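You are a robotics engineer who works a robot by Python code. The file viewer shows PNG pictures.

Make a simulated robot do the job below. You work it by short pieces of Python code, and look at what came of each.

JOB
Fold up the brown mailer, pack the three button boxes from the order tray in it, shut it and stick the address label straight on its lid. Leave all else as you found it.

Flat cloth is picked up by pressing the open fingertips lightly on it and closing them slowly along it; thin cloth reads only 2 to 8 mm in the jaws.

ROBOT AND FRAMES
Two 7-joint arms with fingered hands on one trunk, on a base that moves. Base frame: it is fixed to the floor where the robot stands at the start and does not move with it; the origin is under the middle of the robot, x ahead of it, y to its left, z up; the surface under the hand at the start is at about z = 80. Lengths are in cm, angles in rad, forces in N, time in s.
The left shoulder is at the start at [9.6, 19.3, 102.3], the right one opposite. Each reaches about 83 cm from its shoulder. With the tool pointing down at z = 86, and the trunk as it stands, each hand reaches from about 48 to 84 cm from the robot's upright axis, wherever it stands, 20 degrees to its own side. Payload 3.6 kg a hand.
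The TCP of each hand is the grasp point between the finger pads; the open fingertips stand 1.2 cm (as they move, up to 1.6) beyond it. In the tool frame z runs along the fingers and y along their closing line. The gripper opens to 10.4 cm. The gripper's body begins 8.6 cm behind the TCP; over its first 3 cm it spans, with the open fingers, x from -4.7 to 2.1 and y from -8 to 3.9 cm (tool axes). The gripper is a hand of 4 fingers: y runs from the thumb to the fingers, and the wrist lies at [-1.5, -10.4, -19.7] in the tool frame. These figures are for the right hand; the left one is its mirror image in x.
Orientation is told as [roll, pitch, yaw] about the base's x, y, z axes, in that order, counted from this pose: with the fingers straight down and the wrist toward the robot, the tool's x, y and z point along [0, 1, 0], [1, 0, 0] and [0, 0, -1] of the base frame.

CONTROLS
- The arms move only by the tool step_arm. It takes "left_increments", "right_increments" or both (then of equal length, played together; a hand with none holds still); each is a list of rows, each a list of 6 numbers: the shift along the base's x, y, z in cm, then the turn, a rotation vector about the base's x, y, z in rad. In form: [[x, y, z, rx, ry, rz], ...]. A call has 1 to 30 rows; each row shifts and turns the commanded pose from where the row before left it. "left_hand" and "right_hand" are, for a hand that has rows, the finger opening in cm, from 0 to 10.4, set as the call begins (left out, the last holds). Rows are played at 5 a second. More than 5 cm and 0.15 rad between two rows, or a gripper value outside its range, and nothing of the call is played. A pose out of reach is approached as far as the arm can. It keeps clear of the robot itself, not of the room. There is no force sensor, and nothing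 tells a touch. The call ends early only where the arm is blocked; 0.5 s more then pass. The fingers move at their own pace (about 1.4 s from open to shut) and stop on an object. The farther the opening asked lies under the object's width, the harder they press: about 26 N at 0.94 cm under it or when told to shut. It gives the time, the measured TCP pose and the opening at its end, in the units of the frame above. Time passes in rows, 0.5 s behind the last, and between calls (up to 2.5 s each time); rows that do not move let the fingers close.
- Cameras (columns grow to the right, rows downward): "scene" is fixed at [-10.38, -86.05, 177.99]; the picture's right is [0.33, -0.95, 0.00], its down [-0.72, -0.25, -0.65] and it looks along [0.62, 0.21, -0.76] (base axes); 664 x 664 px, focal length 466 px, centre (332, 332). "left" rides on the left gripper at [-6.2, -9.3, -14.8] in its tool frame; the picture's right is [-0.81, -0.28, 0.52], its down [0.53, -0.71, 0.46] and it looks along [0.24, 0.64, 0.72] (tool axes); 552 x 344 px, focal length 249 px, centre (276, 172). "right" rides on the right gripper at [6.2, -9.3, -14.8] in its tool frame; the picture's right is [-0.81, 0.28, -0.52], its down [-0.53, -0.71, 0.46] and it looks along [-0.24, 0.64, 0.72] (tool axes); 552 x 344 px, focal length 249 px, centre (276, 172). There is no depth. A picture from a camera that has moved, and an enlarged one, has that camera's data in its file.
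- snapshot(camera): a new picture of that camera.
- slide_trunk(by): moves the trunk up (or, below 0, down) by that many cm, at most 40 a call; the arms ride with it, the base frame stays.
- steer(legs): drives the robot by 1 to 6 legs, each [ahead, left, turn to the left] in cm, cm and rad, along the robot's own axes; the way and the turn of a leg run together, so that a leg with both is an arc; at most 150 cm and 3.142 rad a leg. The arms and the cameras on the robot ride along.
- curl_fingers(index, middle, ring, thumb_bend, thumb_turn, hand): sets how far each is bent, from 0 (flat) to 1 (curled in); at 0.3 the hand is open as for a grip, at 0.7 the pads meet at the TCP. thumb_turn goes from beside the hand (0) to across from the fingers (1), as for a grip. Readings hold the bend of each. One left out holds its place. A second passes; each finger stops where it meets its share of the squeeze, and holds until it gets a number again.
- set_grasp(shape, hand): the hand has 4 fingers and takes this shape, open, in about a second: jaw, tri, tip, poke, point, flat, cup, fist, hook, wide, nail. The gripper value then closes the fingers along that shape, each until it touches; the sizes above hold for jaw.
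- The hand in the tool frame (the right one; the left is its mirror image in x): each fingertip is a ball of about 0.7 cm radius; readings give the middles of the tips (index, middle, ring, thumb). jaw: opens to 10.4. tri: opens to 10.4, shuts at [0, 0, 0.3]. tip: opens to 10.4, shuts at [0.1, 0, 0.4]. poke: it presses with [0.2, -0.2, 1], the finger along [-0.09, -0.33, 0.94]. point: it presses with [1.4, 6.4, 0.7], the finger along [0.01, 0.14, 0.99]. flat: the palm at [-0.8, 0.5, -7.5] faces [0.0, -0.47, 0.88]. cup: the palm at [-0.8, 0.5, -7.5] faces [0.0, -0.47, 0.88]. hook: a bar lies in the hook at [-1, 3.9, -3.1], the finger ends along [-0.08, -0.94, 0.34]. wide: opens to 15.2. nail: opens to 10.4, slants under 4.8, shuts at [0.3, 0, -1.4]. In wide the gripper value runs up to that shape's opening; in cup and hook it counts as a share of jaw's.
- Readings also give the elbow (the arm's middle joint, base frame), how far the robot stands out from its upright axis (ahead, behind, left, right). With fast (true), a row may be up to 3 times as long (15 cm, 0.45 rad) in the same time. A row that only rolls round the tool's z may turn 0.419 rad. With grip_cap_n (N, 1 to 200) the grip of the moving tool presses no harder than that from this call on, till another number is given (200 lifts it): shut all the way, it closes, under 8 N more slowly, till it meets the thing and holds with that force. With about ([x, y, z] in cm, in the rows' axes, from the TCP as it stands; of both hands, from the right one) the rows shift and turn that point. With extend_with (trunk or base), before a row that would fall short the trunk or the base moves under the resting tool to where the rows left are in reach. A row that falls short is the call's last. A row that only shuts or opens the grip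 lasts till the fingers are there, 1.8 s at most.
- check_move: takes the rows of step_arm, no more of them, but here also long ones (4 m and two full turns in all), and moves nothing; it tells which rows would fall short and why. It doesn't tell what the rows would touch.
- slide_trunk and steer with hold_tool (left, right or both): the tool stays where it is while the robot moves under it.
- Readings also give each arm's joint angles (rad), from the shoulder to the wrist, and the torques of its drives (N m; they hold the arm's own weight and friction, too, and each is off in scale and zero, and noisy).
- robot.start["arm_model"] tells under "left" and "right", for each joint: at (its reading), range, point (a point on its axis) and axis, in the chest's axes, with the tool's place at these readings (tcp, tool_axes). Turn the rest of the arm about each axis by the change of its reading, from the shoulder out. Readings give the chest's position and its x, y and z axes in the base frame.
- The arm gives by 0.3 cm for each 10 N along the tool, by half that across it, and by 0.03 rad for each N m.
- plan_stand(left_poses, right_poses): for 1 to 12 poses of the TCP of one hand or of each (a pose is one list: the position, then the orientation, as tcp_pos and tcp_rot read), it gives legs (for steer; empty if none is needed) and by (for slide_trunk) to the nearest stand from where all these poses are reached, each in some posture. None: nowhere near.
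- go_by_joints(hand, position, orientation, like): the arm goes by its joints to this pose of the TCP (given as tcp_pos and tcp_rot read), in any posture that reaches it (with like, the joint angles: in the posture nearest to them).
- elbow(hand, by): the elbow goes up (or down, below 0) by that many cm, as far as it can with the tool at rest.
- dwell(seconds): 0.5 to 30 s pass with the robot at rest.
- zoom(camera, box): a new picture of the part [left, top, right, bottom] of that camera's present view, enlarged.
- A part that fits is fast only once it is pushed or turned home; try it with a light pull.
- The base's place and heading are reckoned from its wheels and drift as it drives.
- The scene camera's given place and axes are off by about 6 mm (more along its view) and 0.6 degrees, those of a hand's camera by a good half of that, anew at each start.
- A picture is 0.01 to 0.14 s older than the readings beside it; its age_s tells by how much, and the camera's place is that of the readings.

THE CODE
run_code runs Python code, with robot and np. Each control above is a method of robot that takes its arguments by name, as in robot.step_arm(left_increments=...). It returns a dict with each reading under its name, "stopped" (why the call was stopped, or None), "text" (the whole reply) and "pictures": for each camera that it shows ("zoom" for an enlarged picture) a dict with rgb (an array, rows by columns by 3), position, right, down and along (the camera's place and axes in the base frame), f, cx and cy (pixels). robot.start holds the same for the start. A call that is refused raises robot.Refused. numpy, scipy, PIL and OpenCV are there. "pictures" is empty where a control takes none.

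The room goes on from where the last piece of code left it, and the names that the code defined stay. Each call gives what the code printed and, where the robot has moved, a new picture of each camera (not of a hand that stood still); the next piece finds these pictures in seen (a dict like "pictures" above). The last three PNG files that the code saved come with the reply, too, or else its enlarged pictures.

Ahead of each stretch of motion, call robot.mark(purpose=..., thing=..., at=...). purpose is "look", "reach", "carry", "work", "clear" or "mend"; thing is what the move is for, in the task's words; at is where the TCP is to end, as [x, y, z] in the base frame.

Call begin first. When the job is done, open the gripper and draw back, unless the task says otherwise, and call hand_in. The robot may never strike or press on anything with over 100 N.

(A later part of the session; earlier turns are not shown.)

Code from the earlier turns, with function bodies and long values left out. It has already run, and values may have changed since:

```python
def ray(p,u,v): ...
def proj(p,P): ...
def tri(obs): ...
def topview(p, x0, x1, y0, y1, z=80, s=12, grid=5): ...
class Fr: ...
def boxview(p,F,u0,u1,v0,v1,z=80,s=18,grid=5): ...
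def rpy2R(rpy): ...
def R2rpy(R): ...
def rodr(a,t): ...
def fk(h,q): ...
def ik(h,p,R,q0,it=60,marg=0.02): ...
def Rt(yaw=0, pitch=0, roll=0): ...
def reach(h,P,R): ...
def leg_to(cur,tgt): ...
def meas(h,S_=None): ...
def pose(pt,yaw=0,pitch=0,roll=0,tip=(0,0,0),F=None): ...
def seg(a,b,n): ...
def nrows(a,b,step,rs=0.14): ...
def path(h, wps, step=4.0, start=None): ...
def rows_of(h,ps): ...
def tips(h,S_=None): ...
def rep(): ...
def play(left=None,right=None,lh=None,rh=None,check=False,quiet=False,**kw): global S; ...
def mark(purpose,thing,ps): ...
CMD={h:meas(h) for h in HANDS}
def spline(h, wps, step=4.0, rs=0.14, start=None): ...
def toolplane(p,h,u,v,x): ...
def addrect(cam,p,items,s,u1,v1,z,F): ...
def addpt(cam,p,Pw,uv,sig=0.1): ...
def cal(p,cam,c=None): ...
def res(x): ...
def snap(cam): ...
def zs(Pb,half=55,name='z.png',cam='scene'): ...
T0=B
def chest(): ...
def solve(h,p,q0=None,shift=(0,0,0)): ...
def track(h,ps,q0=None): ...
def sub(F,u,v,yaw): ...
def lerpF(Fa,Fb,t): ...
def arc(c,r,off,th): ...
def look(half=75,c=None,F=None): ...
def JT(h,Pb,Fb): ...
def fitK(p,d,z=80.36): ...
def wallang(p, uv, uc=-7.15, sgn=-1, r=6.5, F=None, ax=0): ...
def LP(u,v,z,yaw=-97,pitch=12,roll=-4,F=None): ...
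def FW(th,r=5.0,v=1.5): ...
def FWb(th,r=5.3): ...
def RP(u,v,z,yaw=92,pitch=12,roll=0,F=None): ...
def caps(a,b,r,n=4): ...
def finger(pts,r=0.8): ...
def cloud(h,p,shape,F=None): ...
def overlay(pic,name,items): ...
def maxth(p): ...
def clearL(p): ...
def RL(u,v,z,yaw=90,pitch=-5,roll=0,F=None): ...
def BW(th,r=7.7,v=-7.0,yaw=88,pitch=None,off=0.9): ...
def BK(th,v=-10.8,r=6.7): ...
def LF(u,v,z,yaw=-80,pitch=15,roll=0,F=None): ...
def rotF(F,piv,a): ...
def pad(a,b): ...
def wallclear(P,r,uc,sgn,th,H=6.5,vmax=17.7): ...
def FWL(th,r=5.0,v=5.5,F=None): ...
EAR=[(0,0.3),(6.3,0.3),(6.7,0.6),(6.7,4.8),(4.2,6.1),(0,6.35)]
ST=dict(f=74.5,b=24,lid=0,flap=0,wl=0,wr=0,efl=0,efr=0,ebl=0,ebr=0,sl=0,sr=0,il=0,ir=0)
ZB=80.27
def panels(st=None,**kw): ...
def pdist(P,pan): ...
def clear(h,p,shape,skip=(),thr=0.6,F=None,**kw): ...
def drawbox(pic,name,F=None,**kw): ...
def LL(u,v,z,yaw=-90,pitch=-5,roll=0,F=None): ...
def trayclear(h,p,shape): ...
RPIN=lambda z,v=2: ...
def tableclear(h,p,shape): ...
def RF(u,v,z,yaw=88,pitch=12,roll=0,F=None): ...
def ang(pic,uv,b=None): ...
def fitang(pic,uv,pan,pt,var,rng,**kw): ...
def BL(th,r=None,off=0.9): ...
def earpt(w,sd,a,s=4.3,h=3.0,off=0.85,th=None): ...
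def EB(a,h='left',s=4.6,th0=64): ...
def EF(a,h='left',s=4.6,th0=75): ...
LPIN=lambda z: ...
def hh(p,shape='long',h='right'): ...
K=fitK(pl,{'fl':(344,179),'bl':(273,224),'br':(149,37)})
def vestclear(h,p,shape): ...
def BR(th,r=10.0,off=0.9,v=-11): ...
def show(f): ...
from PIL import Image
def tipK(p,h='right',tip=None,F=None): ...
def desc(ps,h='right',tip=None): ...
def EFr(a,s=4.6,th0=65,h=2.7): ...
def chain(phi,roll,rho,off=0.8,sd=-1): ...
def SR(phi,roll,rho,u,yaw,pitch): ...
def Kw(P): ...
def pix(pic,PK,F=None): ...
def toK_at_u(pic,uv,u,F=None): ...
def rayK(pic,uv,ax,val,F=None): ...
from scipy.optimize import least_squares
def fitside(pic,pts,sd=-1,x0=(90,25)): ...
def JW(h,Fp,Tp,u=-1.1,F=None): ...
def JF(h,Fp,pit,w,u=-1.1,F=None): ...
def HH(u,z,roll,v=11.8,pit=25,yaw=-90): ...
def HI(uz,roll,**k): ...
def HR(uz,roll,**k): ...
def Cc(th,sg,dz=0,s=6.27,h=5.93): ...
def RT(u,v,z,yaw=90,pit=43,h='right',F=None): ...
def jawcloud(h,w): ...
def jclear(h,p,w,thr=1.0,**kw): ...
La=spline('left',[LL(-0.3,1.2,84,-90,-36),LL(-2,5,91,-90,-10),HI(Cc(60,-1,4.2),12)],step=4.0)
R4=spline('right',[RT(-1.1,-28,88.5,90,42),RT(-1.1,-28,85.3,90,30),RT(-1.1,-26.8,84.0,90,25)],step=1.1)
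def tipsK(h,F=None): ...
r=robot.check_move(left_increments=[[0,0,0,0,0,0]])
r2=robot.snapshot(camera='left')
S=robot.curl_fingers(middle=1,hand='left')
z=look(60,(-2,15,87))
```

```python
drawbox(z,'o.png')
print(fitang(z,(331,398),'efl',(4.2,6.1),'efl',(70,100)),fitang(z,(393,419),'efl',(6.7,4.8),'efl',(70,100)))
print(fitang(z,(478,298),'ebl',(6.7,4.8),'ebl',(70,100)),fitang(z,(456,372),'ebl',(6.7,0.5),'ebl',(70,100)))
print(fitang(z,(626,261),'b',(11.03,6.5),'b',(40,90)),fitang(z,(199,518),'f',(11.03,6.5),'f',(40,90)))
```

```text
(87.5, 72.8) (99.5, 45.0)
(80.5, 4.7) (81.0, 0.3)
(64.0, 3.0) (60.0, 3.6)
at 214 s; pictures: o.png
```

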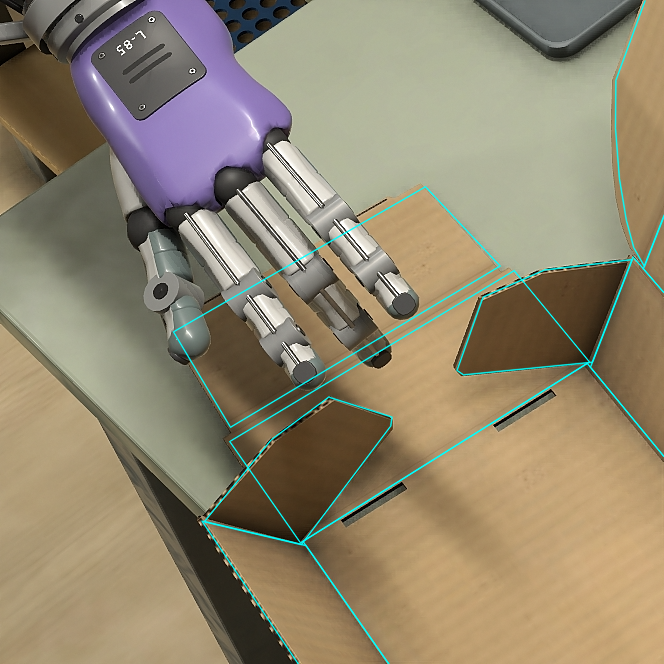

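```python
L0=path('left',[HI(Cc(60,-1,1.0),13)],step=0.45)
print(len(L0))
mark('reach','brown mailer left ears',L0); play(left=L0,quiet=True)
print(S['left_bend'],tipsK('left'))
```

```text
8
[0.0, 0.89, 0.01, 0.73, 0.11] [[-4.52, 9.42, 9.48], [-1.58, 20.47, 5.8], [-0.17, 9.35, 10.24], [-7.42, 13.89, 9.07]]
at 216 s; pictures: scene, left
```

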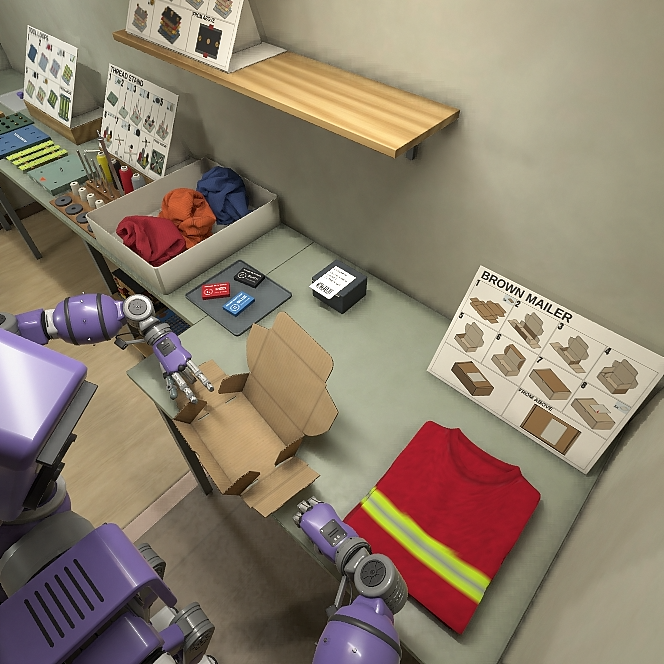

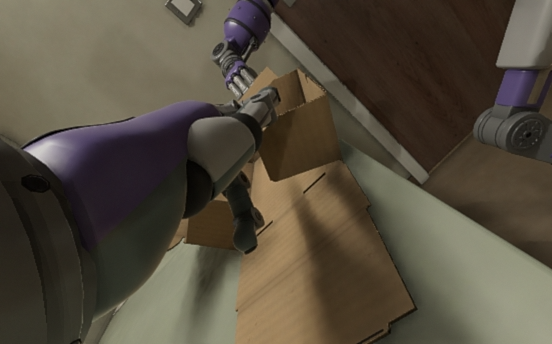

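```python
L1_=path('left',[HI(Cc(60,-1,-0.3),13),HI(Cc(64,-1,-0.75),14),HI(Cc(70,-1,-0.8),15),HI(Cc(76,-1,-0.8),17),HI(Cc(80,-1,-0.8),19)],step=0.9)
mark('work','brown mailer front wall',L1_); play(left=L1_)
print(S['left_bend'],tipsK('left'))
z=look(60,(-2,12,86))
```

```text
t 218.4 stopped None
left fingers open 3.94 tcp [-7.35 17.71 80.74] err [-0.06 -0.11  0.11] rerr [-0.25  0.14  0.13] elb [-34.47  45.59  99.05]
   idx [-11.61  10.49  86.55] thb [-13.74  15.42  85.77] tool [-1.1, 9.81, -2.57] [-4.03, 5.76, -4.69] q [ 1.44  1.1  -1.08  1.61  2.4  -1.08 -1.87]
right jaw open 1.58 tcp [-16.14 -25.43  84.07] err [0.05 0.07 0.07] rerr [-0.06  0.11  0.25] elb [-45.14 -49.88 101.31]
   idx [-16.6  -23.79  84.35] thb [-16.3  -26.66  83.17] tool [0.69, 1.53, 0.4] [-0.03, -1.5, 0.3] q [ 0.54  1.34 -0.14  1.88  2.36 -1.11 -1.42]
[0.0, 1.0, 0.01, 0.73, 0.09] [[-1.98, 9.47, 6.28], [0.43, 20.42, 5.53], [2.23, 9.48, 7.48], [-4.83, 14.03, 5.5]]
at 218 s; pictures: scene, left, z1.png
```

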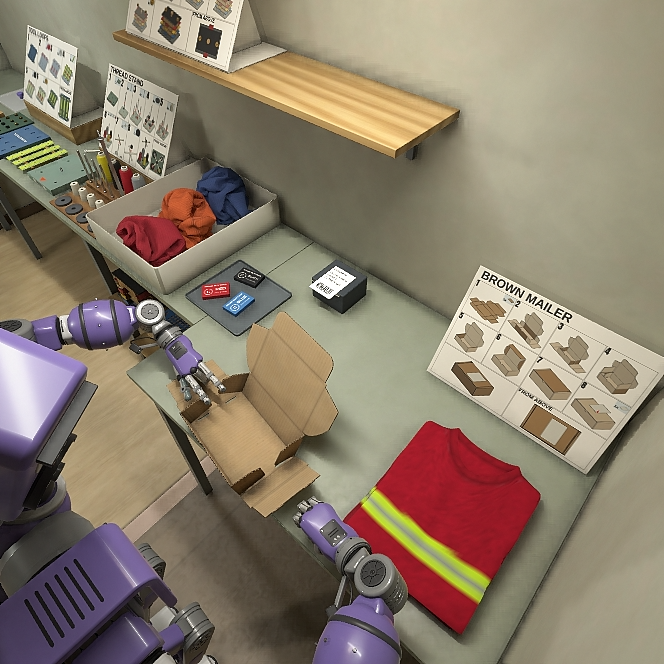

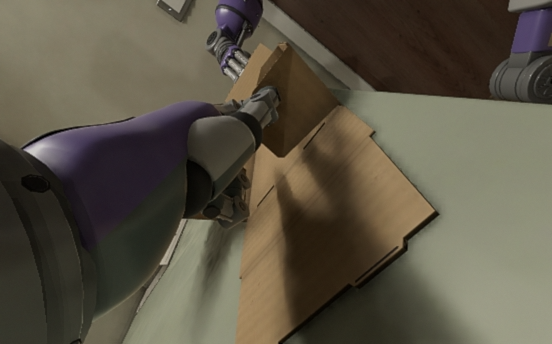

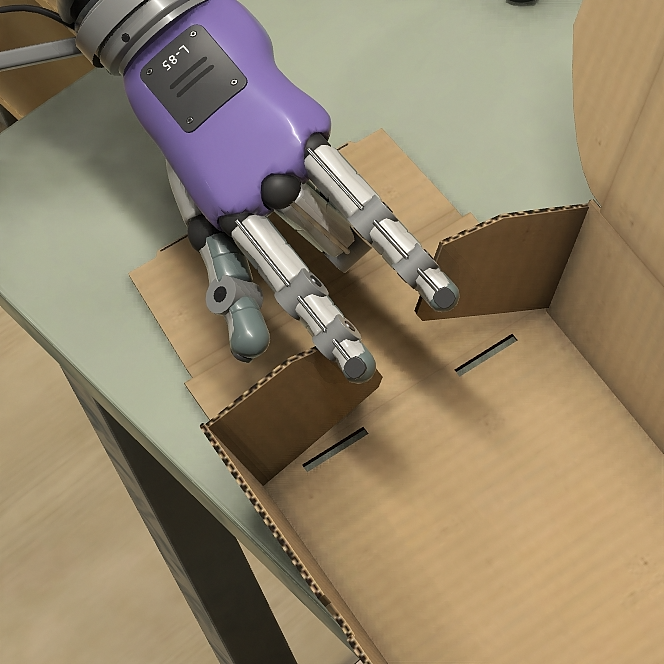

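```python
L2_=spline('left',[HI(Cc(76,-1,0.5),19),HR((3.4,9.3),2),HR(Cc(61,1,0.3),-10)],step=1.6)
L3_=path('left',[HR(Cc(63,1,-0.35),-13),HR(Cc(70,1,-0.4),-14),HR(Cc(77,1,-0.4),-15),HR(Cc(83,1,-0.4),-15)],step=1.0,start=L2_[-1])
mark('work','brown mailer back wall',L3_); play(left=L2_+L3_)
print(S['left_bend'],tipsK('left'))
z=look(60,(-2,12,86))
```

```text
t 221.0 stopped None
left fingers open 3.88 tcp [-11.59  18.4   81.23] err [-0.   -0.08  0.15] rerr [-0.15 -0.39  0.35] elb [-31.16  44.1   99.53]
   idx [-12.24  10.68  87.7 ] thb [-14.25  15.52  88.72] tool [-1.17, 9.71, -2.5] [-4.03, 5.76, -4.69] q [ 1.58  1.02 -1.23  1.46  2.42 -1.37 -1.38]
right jaw open 1.58 tcp [-16.15 -25.42  84.07] err [0.05 0.08 0.07] rerr [-0.06  0.11  0.25] elb [-45.27 -49.9  101.09]
   idx [-16.6  -23.78  84.35] thb [-16.3  -26.65  83.17] tool [0.69, 1.53, 0.4] [-0.03, -1.5, 0.3] q [ 0.54  1.33 -0.14  1.88  2.36 -1.11 -1.42]
[0.0, 1.0, 0.01, 0.73, 0.08] [[-2.63, 9.57, 7.43], [-0.96, 20.46, 5.57], [1.63, 9.52, 6.19], [-5.35, 14.06, 8.45]]
at 221 s; pictures: scene, left, z1.png
```

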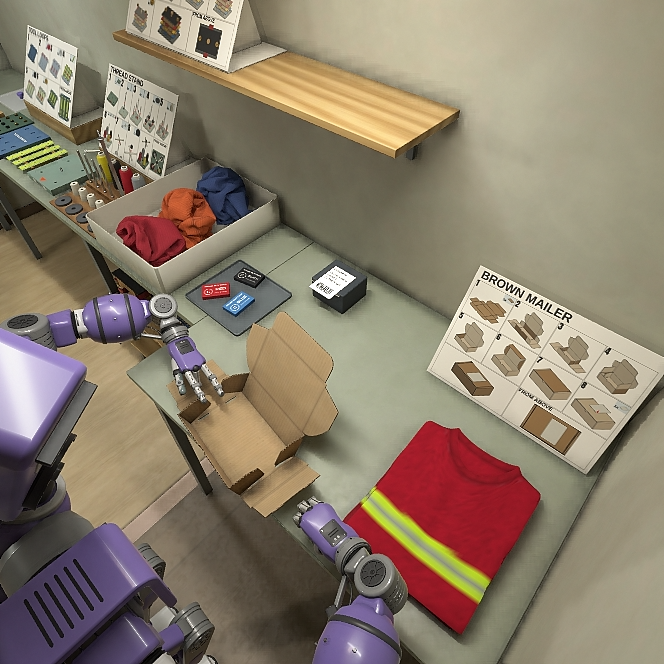

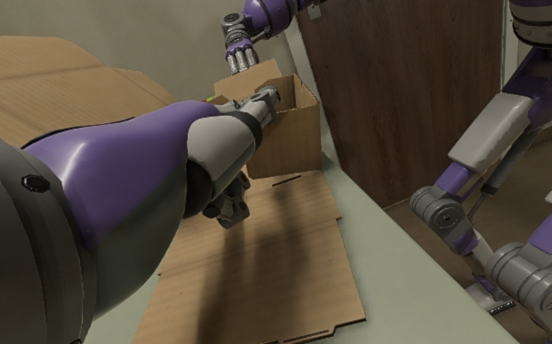

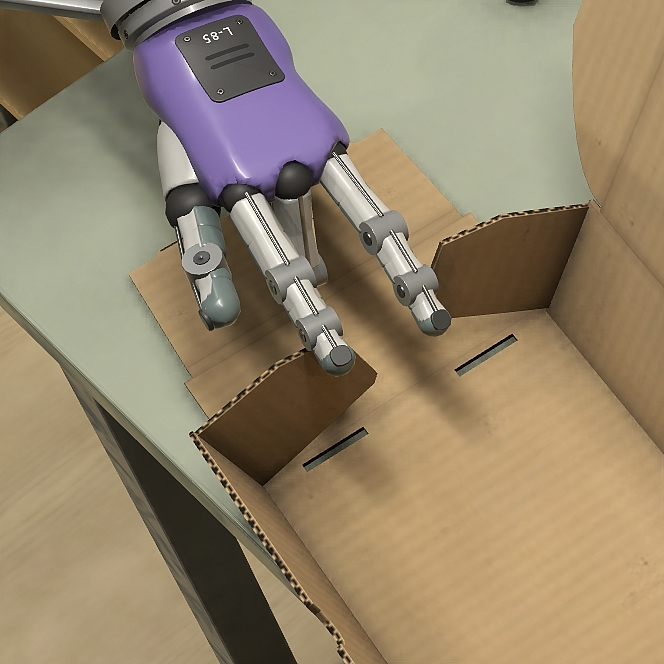

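```python
print(fitang(z,(204,427),'f',(11.03,6.5),'f',(50,95)),fitang(z,(193,434),'f',(11.03,6.5),'f',(50,95)),fitang(z,(587,206),'b',(11.03,6.5),'b',(40,90)))
def eartop(th,sg,u):
    t=np.radians(th); P=np.array([(sg*(7.15-s*np.sin(t)+h*np.cos(t)),h*np.sin(t)+s*np.cos(t)) for s,h in EAR[3:]])
    o=np.argsort(P[:,0]); return np.round(P,2).tolist(), np.interp(u,P[o,0],P[o,1])
for th in (82,84,86): print(th,eartop(th,-1,-2.2))
print(eartop(63,1,4.4))
```

```text
(79.5, 0.5) (75.0, 1.8) (64.0, 3.2)
82 ([[-1.18, 5.69], [-3.84, 6.63], [-8.03, 6.29]], np.float64(6.045291387741815))
84 ([[-0.99, 5.47], [-3.61, 6.51], [-7.81, 6.32]], np.float64(5.950667563411499))
86 ([[-0.8, 5.26], [-3.39, 6.38], [-7.59, 6.33]], np.float64(5.863170148706477))
([[3.36, 7.32], [6.18, 7.34], [10.03, 5.66]], np.float64(7.327184350752859))
at 221 s; pictures: none, as the robot has not moved
```

```python
def Cd(th,sg,dz=0): return Cc(th,sg,dz,s=5.72,h=5.59)
L2_=spline('left',[HR((2.0,8.2),-10),HR((4.2,8.6),-10),HR(Cd(62,1,0.1),-10)],step=1.5)
L3_=path('left',[HR(Cd(63,1,-0.35),-12),HR(Cd(69,1,-0.4),-14),HR(Cd(76,1,-0.4),-17),HR(Cd(83,1,-0.4),-20),HR(Cd(89,1,-0.4),-21)],step=1.0,start=L2_[-1])
mark('mend','brown mailer back wall',L3_); play(left=L2_+L3_)
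print(S['left_bend'],tipsK('left'))
z=look(60,(-2,12,86))
```

```text
t 223.5 stopped None
left fingers open 3.88 tcp [-12.31  18.5   80.89] err [-0.07 -0.08  0.23] rerr [-0.14 -0.09  0.35] elb [-30.43  43.26  99.08]
   idx [-12.26  10.68  87.27] thb [-14.14  15.51  88.58] tool [-1.17, 9.71, -2.5] [-4.03, 5.76, -4.69] q [ 1.58  0.98 -1.24  1.4   2.43 -1.43 -1.32]
right jaw open 1.58 tcp [-16.17 -25.43  84.07] err [0.03 0.07 0.07] rerr [-0.06  0.11  0.25] elb [-45.28 -49.61 101.16]
   idx [-16.62 -23.79  84.35] thb [-16.32 -26.66  83.17] tool [0.69, 1.53, 0.4] [-0.03, -1.5, 0.3] q [ 0.54  1.33 -0.14  1.87  2.36 -1.11 -1.42]
[0.0, 1.0, 0.0, 0.73, 0.08] [[-2.65, 9.57, 7.0], [-1.19, 20.45, 4.96], [1.36, 9.55, 5.54], [-5.24, 14.06, 8.31]]
at 224 s; pictures: scene, left, z1.png
```

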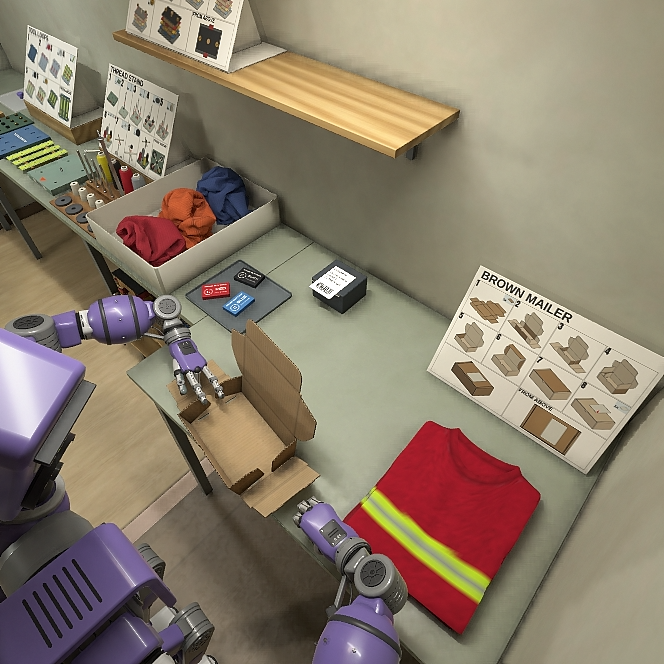

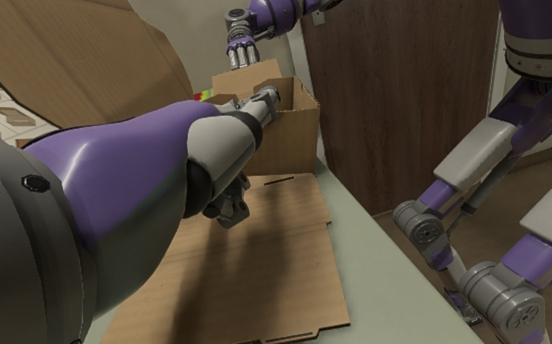

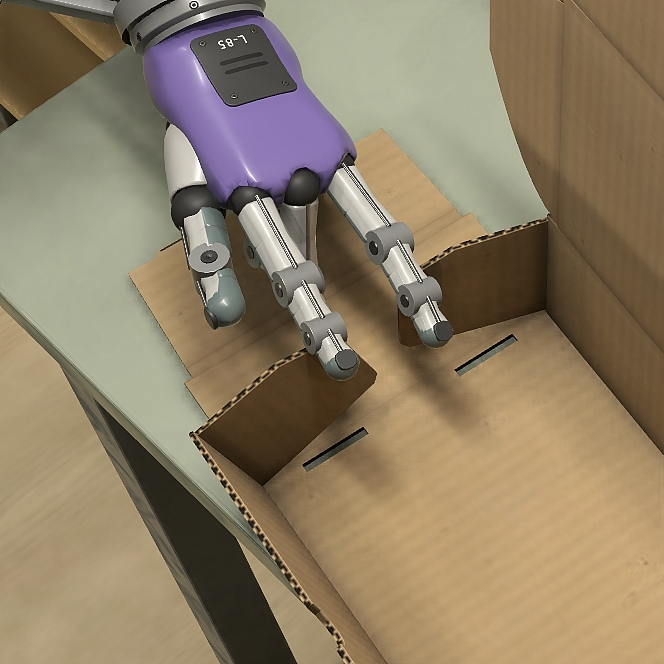

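```python
L4_=path('left',[HH(-0.65,5.75,-15),HH(-0.3,5.35,-9),HH(0.0,5.0,-4),HH(0.1,4.7,0),HH(0.1,4.55,0,v=10.8),HH(0.1,4.5,0,v=9.9)],step=1.0)
mark('work','brown mailer front and back walls',L4_); play(left=L4_)
print(S['left_bend'],tipsK('left'))
z=look(90,(0,2,85))
```

```text
t 225.6 stopped None
left fingers open 4.07 tcp [-9.84 16.11 79.13] err [-0.15 -0.15  0.86] rerr [-1.48 -0.71 -0.06] elb [-31.69  44.05  98.42]
   idx [-12.25   8.68  86.26] thb [-14.4   13.7   85.82] tool [-1.14, 10.08, -2.98] [-4.03, 5.76, -4.69] q [ 1.5   1.02 -1.18  1.52  2.39 -1.2  -1.62]
right jaw open 1.58 tcp [-16.22 -25.52  84.05] err [-0.02 -0.01  0.05] rerr [-0.    0.11  0.25] elb [-45.08 -49.98 100.94]
   idx [-16.67 -23.88  84.33] thb [-16.37 -26.74  83.14] tool [0.69, 1.53, 0.4] [-0.03, -1.5, 0.3] q [ 0.54  1.33 -0.14  1.88  2.36 -1.11 -1.42]
[0.0, 1.0, 0.0, 0.73, 0.06] [[-2.34, 7.6, 5.99], [-0.17, 18.56, 3.82], [1.72, 7.52, 5.72], [-5.22, 12.23, 5.55]]
at 226 s; pictures: scene, left, z1.png
```

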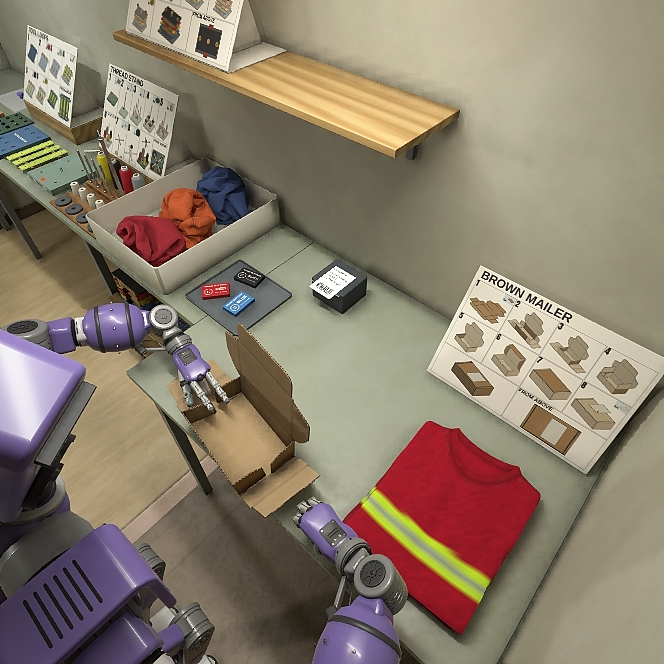

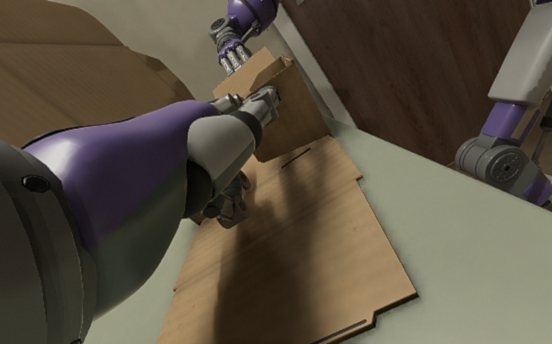

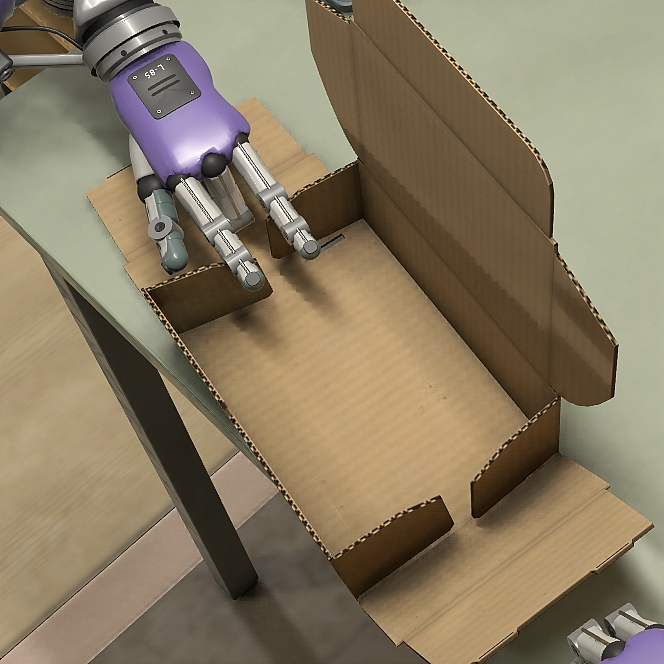

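```python
print('front',fitang(z,(332,560),'f',(-11.03,6.5),'f',(60,100)),'back',fitang(z,(561,397),'b',(-11.03,6.5),'b',(60,100)))
print('foot',rayK(z,(360,600),2,80.3),rayK(z,(561,453),2,80.3))
ST.update(f=86,b=88,efl=100,ebl=96,efr=88,ebr=86)
drawbox(z,'o.png')
```

```text
front (84.5, 0.9) back (85.0, 0.1)
foot [ -7.22 -11.07  80.3 ] [  7.17 -11.08  80.3 ]
at 226 s; pictures: o.png
```

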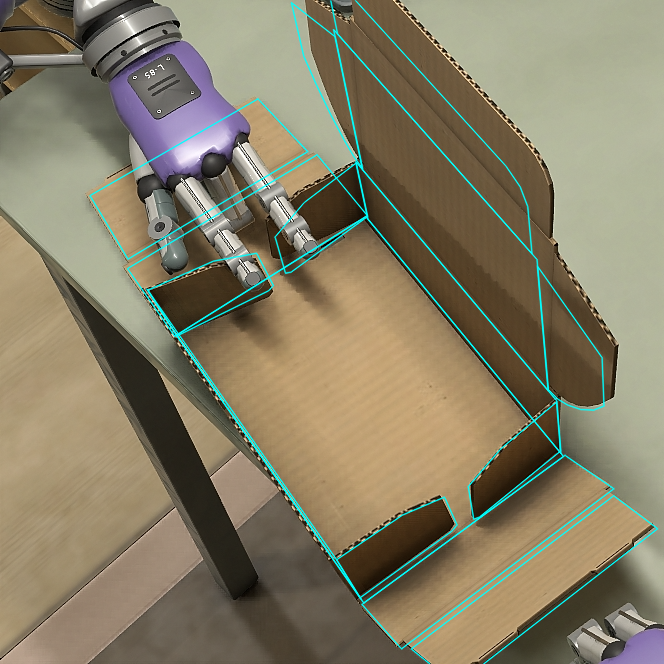

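```python
ST.update(f=84.5,b=85,efl=100,ebl=91)
def jaw_on_panel(h,phi,roll,rho,pit,w,u=-1.1,press=0.0,F=None):
    sd=-1 if h=='right' else 1
    a=np.radians(phi+roll); d=np.array([sd*np.cos(a),np.sin(a)]); n=np.array([sd*np.sin(a),-np.cos(a)])
    O=np.array(chain(phi,roll,0.0,off=0.1,sd=sd)); 
    zt=0.35+0.5*np.sin(np.pi*min(w,10.4)/10.4)
    Fp=O+rho*d+0.7*n
    for it in range(2):
        p=pose((u,Fp[0],Fp[1]),-90*sd,pit,tip=(0,w/2+0.7,zt),F=F or K)
        c=jawcloud(h,w)[16:34]; c=c.copy()
        if h=='left': c[:,0]*=-1
        P=np.array([(F or K).l(p[0]+p[1]@x[:3]) for x in c])[:,1:]
        al=(P-O)@d; di=(P-O)@n-c[:,3]; m=al<6.9; j=np.argmin(np.where(m,di,9))
        if it==0: Fp=Fp-(di[j]+press)*n
    th=(F or K).l(p[0]+p[1]@np.array([0,-w/2-0.7,zt-0.1]))
    return p,round(al[j],1),np.round(Fp-[0,ZB],2),np.round(th[1:]-[0,ZB],2)
seq=[(38,5,0.3,25,1.5),(50,6,0.3,28,1.5),(62,8,0.8,32,3),(75,11,1.5,38,4.7),(88,15,2.5,43,4.7),(91,28,3.4,46,4.7),(91,44,4.0,46,4.7),(91,60,4.3,43,4.7),(91,75,4.3,34,4.7),(91,90,4.3,24,4.7)]
for s in seq:
    p,al,Fp,th=jaw_on_panel('right',*s)
    print(s,'contact rho',al,'F',Fp,'T',th,'TCP',np.round(K.l(p[0])-[0,0,ZB],1),jclear('right',p,s[4],thr=0.8,sr=s[0],ir=s[1]))
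```

```text
(38, 5, 0.3, 25, 1.5) contact rho 1.6 F [-20.53   1.06] T [-23.2   -0.07] TCP [ -1.1 -22.1   1. ] ({'ir': (-0.0, 24)}, -0.7)
(50, 6, 0.3, 28, 1.5) contact rho 2.6 F [-19.73   3.32] T [-22.34   2.04] TCP [ -1.1 -21.3   3.1] ({'ir': (-0.0, 24)}, 1.5)
(62, 8, 0.8, 32, 3) contact rho 4.4 F [-17.83   6.07] T [-21.62   3.82] TCP [ -1.1 -20.1   5.5] ({'ir': (-0.0, 24)}, 3.2)
(75, 11, 1.5, 38, 4.7) contact rho 5.7 F [-14.25   8.39] T [-19.12   4.72] TCP [ -1.1 -17.2   7.2] ({'ir': (-0.0, 24)}, 4.1)
(88, 15, 2.5, 43, 4.7) contact rho 2.5 F [-11.72   9.82] T [-16.24   5.73] TCP [ -1.1 -14.5   8.4] ({'ir': (-0.0, 27)}, 5.1)
(91, 28, 3.4, 46, 4.7) contact rho 3.4 F [-10.1   10.56] T [-14.41   6.24] TCP [ -1.1 -12.8   9. ] ({'ir': (-0.0, 27)}, 5.6)
(91, 44, 4.0, 46, 4.7) contact rho 4.0 F [-8.68 10.57] T [-12.99   6.25] TCP [ -1.1 -11.4   9. ] ({'ir': (-0.0, 27)}, 5.7)
(91, 60, 4.3, 43, 4.7) contact rho 4.3 F [-7.47  9.91] T [-12.     5.83] TCP [ -1.1 -10.3   8.5] ({'efr': (0.0, 40), 'sr': (0.0, 40), 'ir': (-0.0, 27)}, 5.2)
(91, 75, 4.3, 34, 4.7) contact rho 4.3 F [-6.78  8.89] T [-11.89   5.56] TCP [-1.1 -9.8  7.9] ({'efr': (-0.2, 40), 'sr': (-0.1, 40), 'ir': (-0.0, 27)}, 5.0)
(91, 90, 4.3, 24, 4.7) contact rho 4.3 F [-6.37  7.73] T [-11.98   5.34] TCP [-1.1 -9.5  7.3] ({'efr': (-0.1, 40), 'sr': (-0.0, 40), 'ir': (-0.0, 27)}, 4.8)
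at 226 s; pictures: none, as the robot has not moved
```

```python
def RZ(v,z,pit,u=-1.1,h='right',F=None): return pose((u,v,ZB+z),90 if h=='right' else -90,pit,tip=(0,0,0),F=F or K)
def contact_phi(h,p,w,roll,F=None):
    sd=-1 if h=='right' else 1
    c=jawcloud(h,w)[16:].copy()
    if h=='left': c[:,0]*=-1
    P=np.array([(F or K).l(p[0]+p[1]@x[:3]) for x in c])[:,1:]
    for phi in np.arange(110,20,-0.5):
        for rho in list(-np.arange(0.2,6.6,0.2))+list(np.arange(0,6.7,0.2)):
            q=np.array(chain(phi,roll,rho,off=0,sd=sd))
            if (np.linalg.norm(P-q,axis=1)-c[:,3]).min()<0.1: return phi,round(rho,1)
W=[(-25.0,3.8,25),(-23.4,4.3,26),(-21.6,5.2,29),(-19.6,6.2,33),(-17.6,7.0,37)]
for x in W: print(x,contact_phi('right',RZ(*x),1.5,7),jclear('right',RZ(*x),1.5)[1])
R5=path('right',[RZ(*x) for x in W],step=2.0)
mark('work','brown mailer right side wall',R5); play(right=R5)
z=look(90,(0,-4,85))
```

```text
(-25.0, 3.8, 25) (np.float64(37.0), np.float64(5.4)) 2.2
(-23.4, 4.3, 26) (np.float64(44.0), np.float64(4.4)) 2.7
(-21.6, 5.2, 29) (np.float64(53.5), np.float64(4.2)) 3.5
(-19.6, 6.2, 33) (np.float64(63.5), np.float64(4.4)) 4.4
(-17.6, 7.0, 37) (np.float64(72.5), np.float64(4.6)) 5.2
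t 227.8 stopped None
left fingers open 4.06 tcp [-9.83 16.12 79.13] err [-0.14 -0.15  0.86] rerr [-1.41 -0.98 -0.28] elb [-31.69  44.05  98.42]
   idx [-12.12   8.71  86.13] thb [-14.43  13.71  85.8 ] tool [-0.97, 9.99, -2.9] [-4.03, 5.76, -4.69] q [ 1.5   1.02 -1.18  1.51  2.39 -1.2  -1.63]
right jaw open 1.58 tcp [-14.87 -16.35  87.5 ] err [-0.05  0.06  0.23] rerr [-0.07  0.24  0.43] elb [-42.7  -47.83  95.95]
   idx [-15.34 -14.8   88.1 ] thb [-14.99 -17.36  86.36] tool [0.69, 1.53, 0.4] [-0.03, -1.5, 0.3] q [ 0.73  1.13 -0.27  1.98  2.31 -1.   -1.28]
at 228 s; pictures: scene, right, z1.png
```

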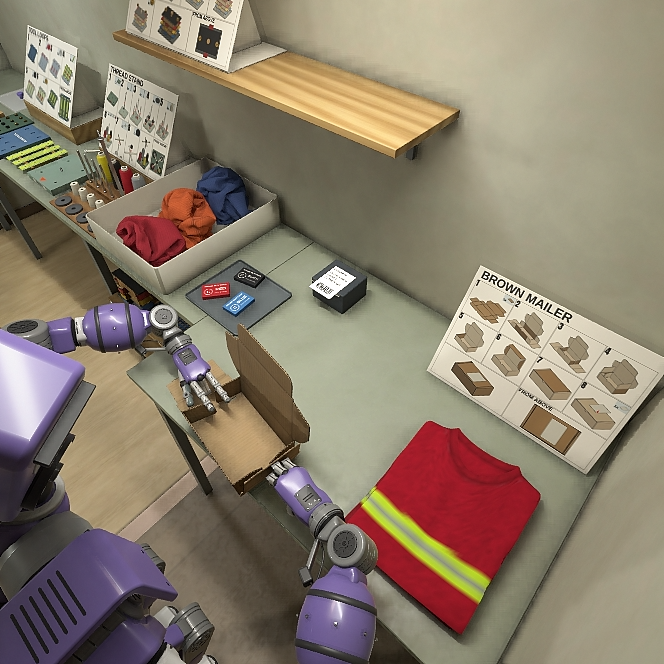

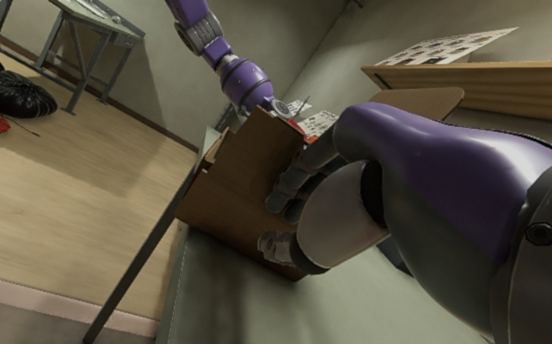

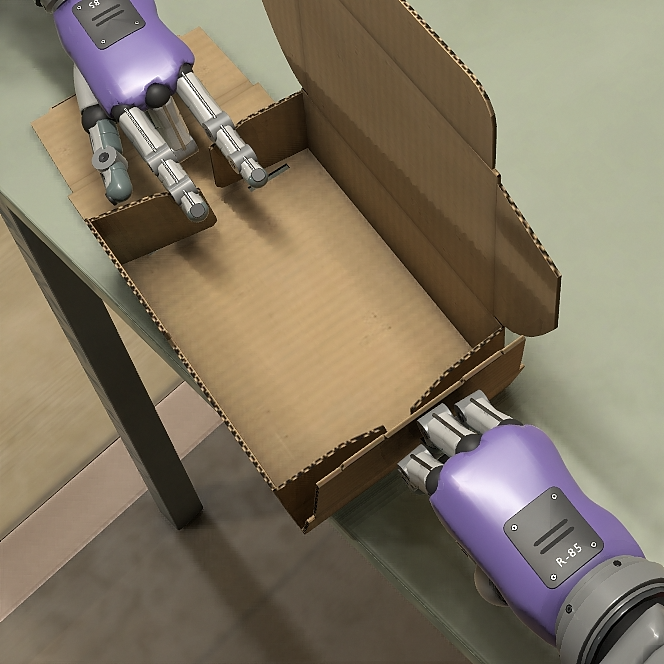

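```python
seq=[(88,15,2.5,43,5.0),(91,28,3.4,46,5.0),(91,44,4.0,46,5.0),(91,60,4.4,43,5.0),(91,75,4.5,35,5.0),(91,88,4.5,26,5.0)]
ps=[]
for s in seq:
    p,al,Fp,th=jaw_on_panel('right',*s); ps.append(p); print(s,Fp,th)
R6=path('right',[RZ(-16.8,7.4,39)]+ps,step=1.5)
mark('work','brown mailer right inner wall',R6); play(right=R6,rh=5.0)
print(tipsK('right'))
z=look(80,(0,-5,85))
r=robot.zoom(camera='right',box=[130,60,400,300]); zr=r['pictures']['zoom']; Image.fromarray(zr['rgb']).resize((1000,int(1000*zr['rgb'].shape[0]/zr['rgb'].shape[1]))).save('r2.png')
```

```text
(88, 15, 2.5, 43, 5.0) [-11.72   9.82] [-16.46   5.53]
(91, 28, 3.4, 46, 5.0) [-10.1   10.56] [-14.61   6.02]
(91, 44, 4.0, 46, 5.0) [-8.68 10.57] [-13.2    6.03]
(91, 60, 4.4, 43, 5.0) [-7.39  9.96] [-12.13   5.67]
(91, 75, 4.5, 35, 5.0) [-6.59  8.94] [-11.89   5.35]
(91, 88, 4.5, 26, 5.0) [-6.21  7.9 ] [-12.     5.18]
t 230.3 stopped None
left fingers open 3.98 tcp [-9.62 16.1  78.97] err [ 0.07 -0.17  0.7 ] rerr [-1.11 -0.56 -0.16] elb [-31.67  43.91  98.32]
   idx [-11.81   8.66  85.82] thb [-13.99  13.68  85.7 ] tool [-0.94, 9.92, -2.8] [-3.86, 5.73, -4.75] q [ 1.51  1.01 -1.19  1.51  2.39 -1.2  -1.62]
right jaw open 5.05 tcp [-13.48  -8.31  87.7 ] err [0.11 0.05 0.17] rerr [ 0.26 -0.25  0.1 ] elb [-36.06 -45.18  95.19]
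   idx [-13.65  -5.25  88.76] thb [-13.82 -11.13  85.99] tool [0.62, 3.16, 0.38] [-0.08, -3.3, 0.28] q [ 1.16  1.01 -0.64  2.11  1.86 -0.92 -0.77]
[[-1.63, -6.39, 8.49], [0.1, -6.28, 8.47], [1.66, -6.37, 8.87], [-0.91, -12.22, 5.72]]
at 230 s; pictures: scene, right, z1.png, r2.png
```

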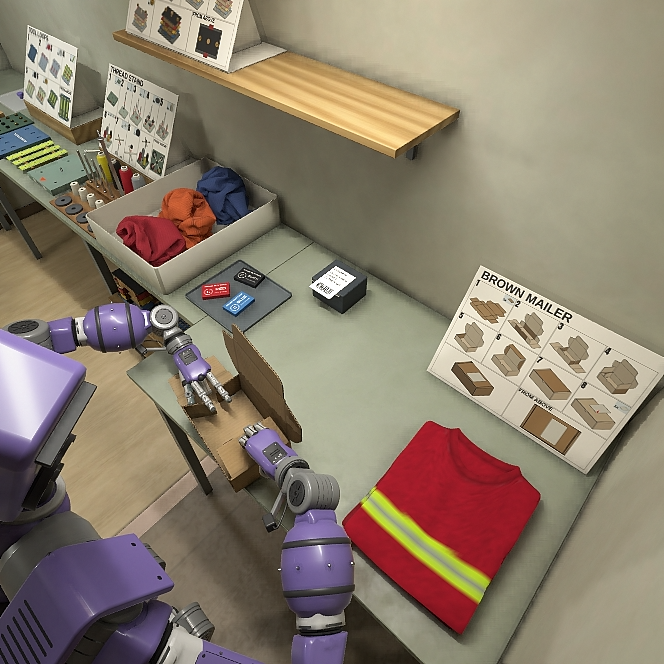

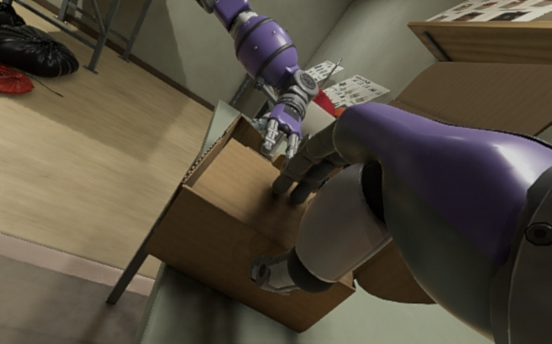

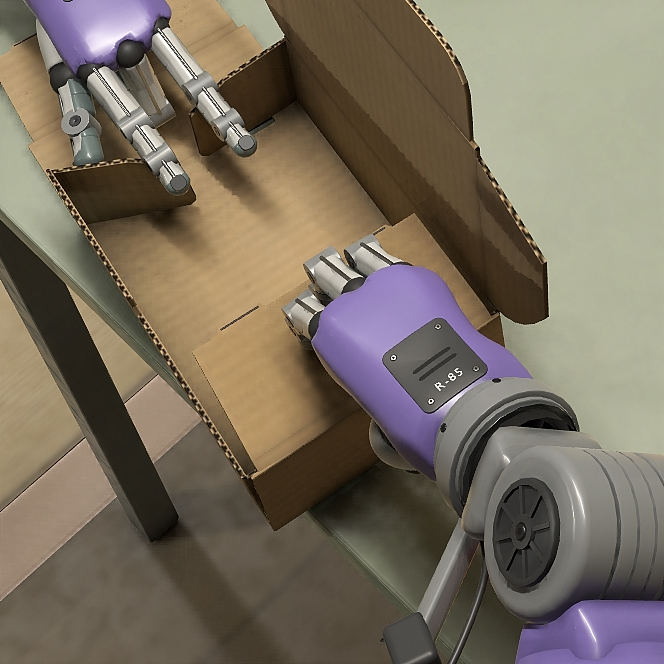

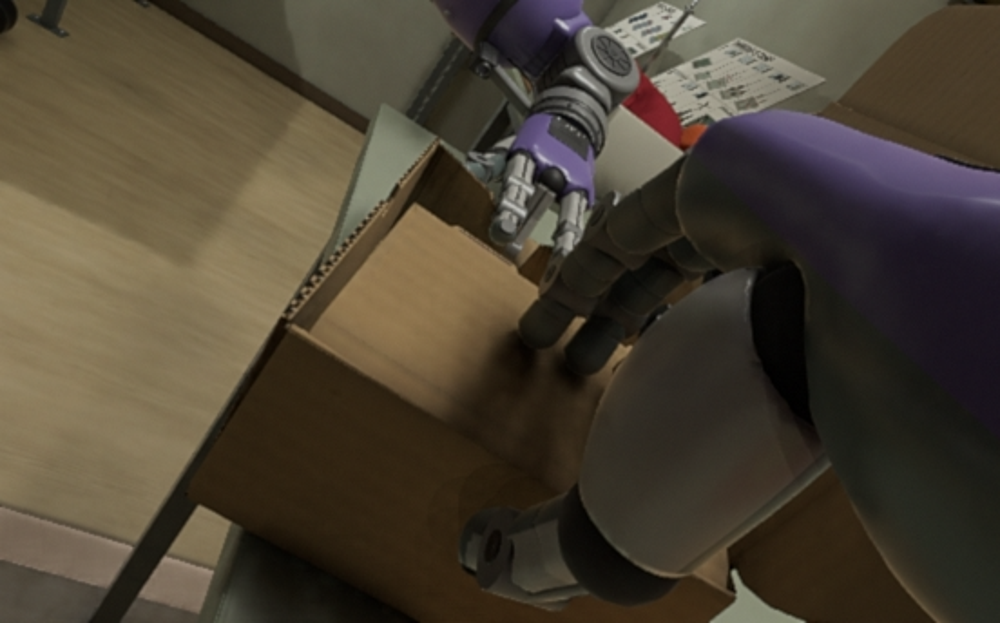

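```python
def mkF(x): return Fr(T0.w((x[0],x[1],0))[:2],T0.yaw+np.radians(x[2]))
def F2x(F): 
    l=T0.l(F.c); return [l[0],l[1],np.degrees(F.yaw-T0.yaw)]
def fitall(pic,pts,free,x0=None,F0=None,**fix):
    """pts: list of (func(params)->K point, pixel); free: dict name->start"""
    F0=F0 or K; names=list(free)
    def f(x):
        F=mkF(x[:3]); P=dict(fix); P.update(dict(zip(names,x[3:]))); r=[]
        for g,uv,*pp in pts: r+=list(pix(pp[0] if pp else pic,g(P),F)-np.array(uv))
        return r
    s=least_squares(f,F2x(F0)+[free[n] for n in names])
    print('T0',np.round(s.x[:3],2),dict(zip(names,np.round(s.x[3:],1))),'res',np.round(s.fun,1).tolist())
    return mkF(s.x[:3])
def wl(w,v,h=6.5): return lambda P:((-1 if w=='f' else 1)*(7.15+h*np.cos(np.radians(P[w]))),v,ZB+h*np.sin(np.radians(P[w])))
def sdp(sd,u,rho): return lambda P:(u,*chain(P['phi'],P['roll'],rho,off=0,sd=sd))
def fx(*p): return lambda P:p
K2=fitall(z,[(fx(-7.27,-11.35,80.2),(274,531)),(wl('f',11.03),(48,171)),(wl('f',-11.03),(247,477)),(sdp(-1,-7.27,-6.55),(251,479)),(sdp(-1,7.27,-6.55),(502,314)),(sdp(-1,-6.55,6.3),(193,350)),(sdp(-1,6.55,6.3),(413,212)),(fx(7.05,11.0,80.36),(298,100)),(wl('b',11.03),(286,38))],dict(f=88,b=88,phi=91,roll=85))
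print(F2x(K), np.round(K.l(K2.c),2))
```

```text
T0 [-10.91   1.92 -10.63] {'f': np.float64(86.9), 'b': np.float64(88.3), 'phi': np.float64(90.3), 'roll': np.float64(72.4)} res [0.7, 1.2, 1.2, -0.7, -1.1, 0.5, 1.1, -1.0, -3.4, -0.1, 0.3, 1.3, 2.6, -0.3, -0.3, 1.0, -1.0, -1.8]
[np.float64(-11.078270680267137), np.float64(0.8224319288033026), np.float64(-8.654709850050597)] [-0.    1.11  0.  ]
at 230 s; pictures: none, as the robot has not moved
```

```python
K=K2; ST.update(f=87,b=88,sr=90,ir=72,efr=90,ebr=90)
print(tipsK('right'),tipsK('left'))
def JW(h,Fp,Tp,u=-1.1,F=None):
    F=F or K
    Fp=np.array(Fp,float);Tp=np.array(Tp,float); d=Fp-Tp; sg=1 if h=='right' else -1
    pit=np.degrees(np.arctan2(d[1],sg*d[0])); c=(Fp+Tp)/2
    return pose((u,c[0],c[1]),90*sg,pit,tip=(0,0,0.35),F=F), np.linalg.norm(d)-1.4, pit
def rollst(h,roll,hT,rho=4.3,vT=12.15,u=-1.1,F=None):
    sd=-1 if h=='right' else 1
    return JW(h,chain(90,roll,rho,sd=sd),(sd*vT,ZB+hT),u=u,F=F)
for roll,hT in ((80,5.6),(90,5.4),(105,5.1),(120,4.6),(135,4.1),(150,3.6),(165,3.0),(180,2.6)):
    p,w,pit=rollst('right',roll,hT); print(roll,np.round(np.array(chain(90,roll,4.3))-[0,ZB],2),round(w,2),round(pit,1),np.round(K.l(p[0])-[0,0,ZB],2),jclear('right',p,w,thr=1.5,ir=roll)[0])
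```

```text
[[-1.37, -7.55, 8.49], [0.35, -7.38, 8.47], [1.91, -7.42, 8.87], [-0.45, -13.36, 5.72]] [[-2.13, 6.46, 5.55], [-0.53, 17.43, 3.68], [2.15, 6.46, 5.31], [-5.19, 10.98, 5.43]]
80 [-6.75  8.55] 4.75 28.7 [-1.1  -9.62  7.38] {'efr': (0.1, 40), 'ebr': (1.2, 40), 'sr': (-0.1, 40), 'ir': (-0.6, 27)}
90 [-6.51  7.77] 4.72 22.8 [-1.1  -9.46  6.91] {'efr': (0.2, 40), 'ebr': (1.2, 40), 'sr': (-0.1, 40), 'ir': (-0.5, 27)}
105 [-6.39  6.56] 4.54 14.2 [-1.1  -9.36  6.17] {'efr': (0.2, 40), 'ebr': (1.2, 40), 'sr': (-0.0, 40), 'ir': (-0.5, 27)}
120 [-6.58  5.36] 4.22 7.7 [-1.1  -9.41  5.33] {'efr': (0.3, 40), 'ebr': (1.2, 40), 'sr': (-0.0, 40), 'ir': (-0.5, 27)}
135 [-7.07  4.25] 3.68 1.7 [-1.1  -9.62  4.53] {'efr': (0.3, 40), 'ebr': (1.2, 40), 'sr': (0.0, 40), 'ir': (-0.4, 27)}
150 [-7.81  3.31] 2.95 -3.8 [-1.1  -9.96  3.8 ] {'efr': (0.3, 40), 'ebr': (1.2, 40), 'sr': (0.1, 40), 'ir': (-0.3, 27)}
165 [-8.76  2.6 ] 2.01 -6.7 [ -1.1  -10.42   3.15] {'base': (1.5, 27), 'efr': (0.3, 40), 'ebr': (1.2, 40), 'sr': (0.1, 40), 'ir': (-0.1, 27)}
180 [-9.85  2.25] 0.93 -8.7 [ -1.1  -10.95   2.77] {'base': (1.3, 27), 'efr': (0.3, 40), 'ebr': (0.4, 33), 'sr': (0.1, 40), 'ir': (-0.0, 27)}
at 230 s; pictures: none, as the robot has not moved
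```

```python
def rs(h,roll,hT,w,vT=12.25,u=-1.1,rho=4.3,F=None):
    """thumb at its place, hand pitched toward the finger target, opening w"""
    _,_,pit=rollst(h,roll,hT,rho=rho,vT=vT,u=u,F=F); sd=-1 if h=='right' else 1
    return pose((u,sd*vT,ZB+hT),-90*sd,pit,tip=(0,-w/2-0.7,0.3),F=F or K)
Ra_=path('right',[rs('right',80,5.6,4.5),rs('right',92,5.35,4.5),rs('right',106,5.0,4.5),rs('right',120,4.6,4.5)],step=1.2)
mark('work','brown mailer right inner wall',Ra_); play(right=Ra_,rh=4.5,quiet=True); print(tipsK('right'),S['right_opening'])
Rb_=[rs('right',132,4.2,3.1),rs('right',142,3.85,3.1),rs('right',150,3.6,3.1)]
play(right=Rb_,rh=3.1); print(tipsK('right'))
z=look(80,(0,-5,85))
r=robot.zoom(camera='right',box=[130,60,400,300]); zr=r['pictures']['zoom']; Image.fromarray(zr['rgb']).resize((1000,int(1000*zr['rgb'].shape[0]/zr['rgb'].shape[1]))).save('r2.png')
p=snap('left'); Image.fromarray(p['rgb']).resize((1104,688),Image.LANCZOS).save('r.png')
```

```text
[[-1.64, -6.29, 5.43], [0.03, -6.25, 5.41], [1.65, -6.29, 5.88], [-0.99, -12.35, 4.65]] 4.53
t 232.7 stopped None
left fingers open 4.0 tcp [-9.7  16.1  78.88] err [-0.01 -0.17  0.61] rerr [-1.1  -0.51 -0.13] elb [-32.05  44.15  98.09]
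   idx [-11.88   8.66  85.74] thb [-14.06  13.67  85.62] tool [-0.94, 9.92, -2.8] [-3.86, 5.73, -4.75] q [ 1.5   1.01 -1.19  1.51  2.39 -1.2  -1.62]
right jaw open 3.65 tcp [-13.89  -7.68  84.17] err [-0.05  0.01  0.15] rerr [-0.11  0.31 -0.08] elb [-27.94 -40.29  96.1 ]
   idx [-14.08  -5.36  83.77] thb [-14.33  -9.78  84.09] tool [0.62, 2.26, 0.25] [0.04, -2.14, 0.23] q [ 1.5   0.81 -0.94  2.13  1.4  -1.34 -0.24]
[[-1.77, -7.75, 3.5], [-0.1, -7.42, 3.46], [1.51, -7.68, 3.72], [-1.2, -12.14, 3.82]]
at 233 s; pictures: scene, right, z1.png, r2.png, r.png
```

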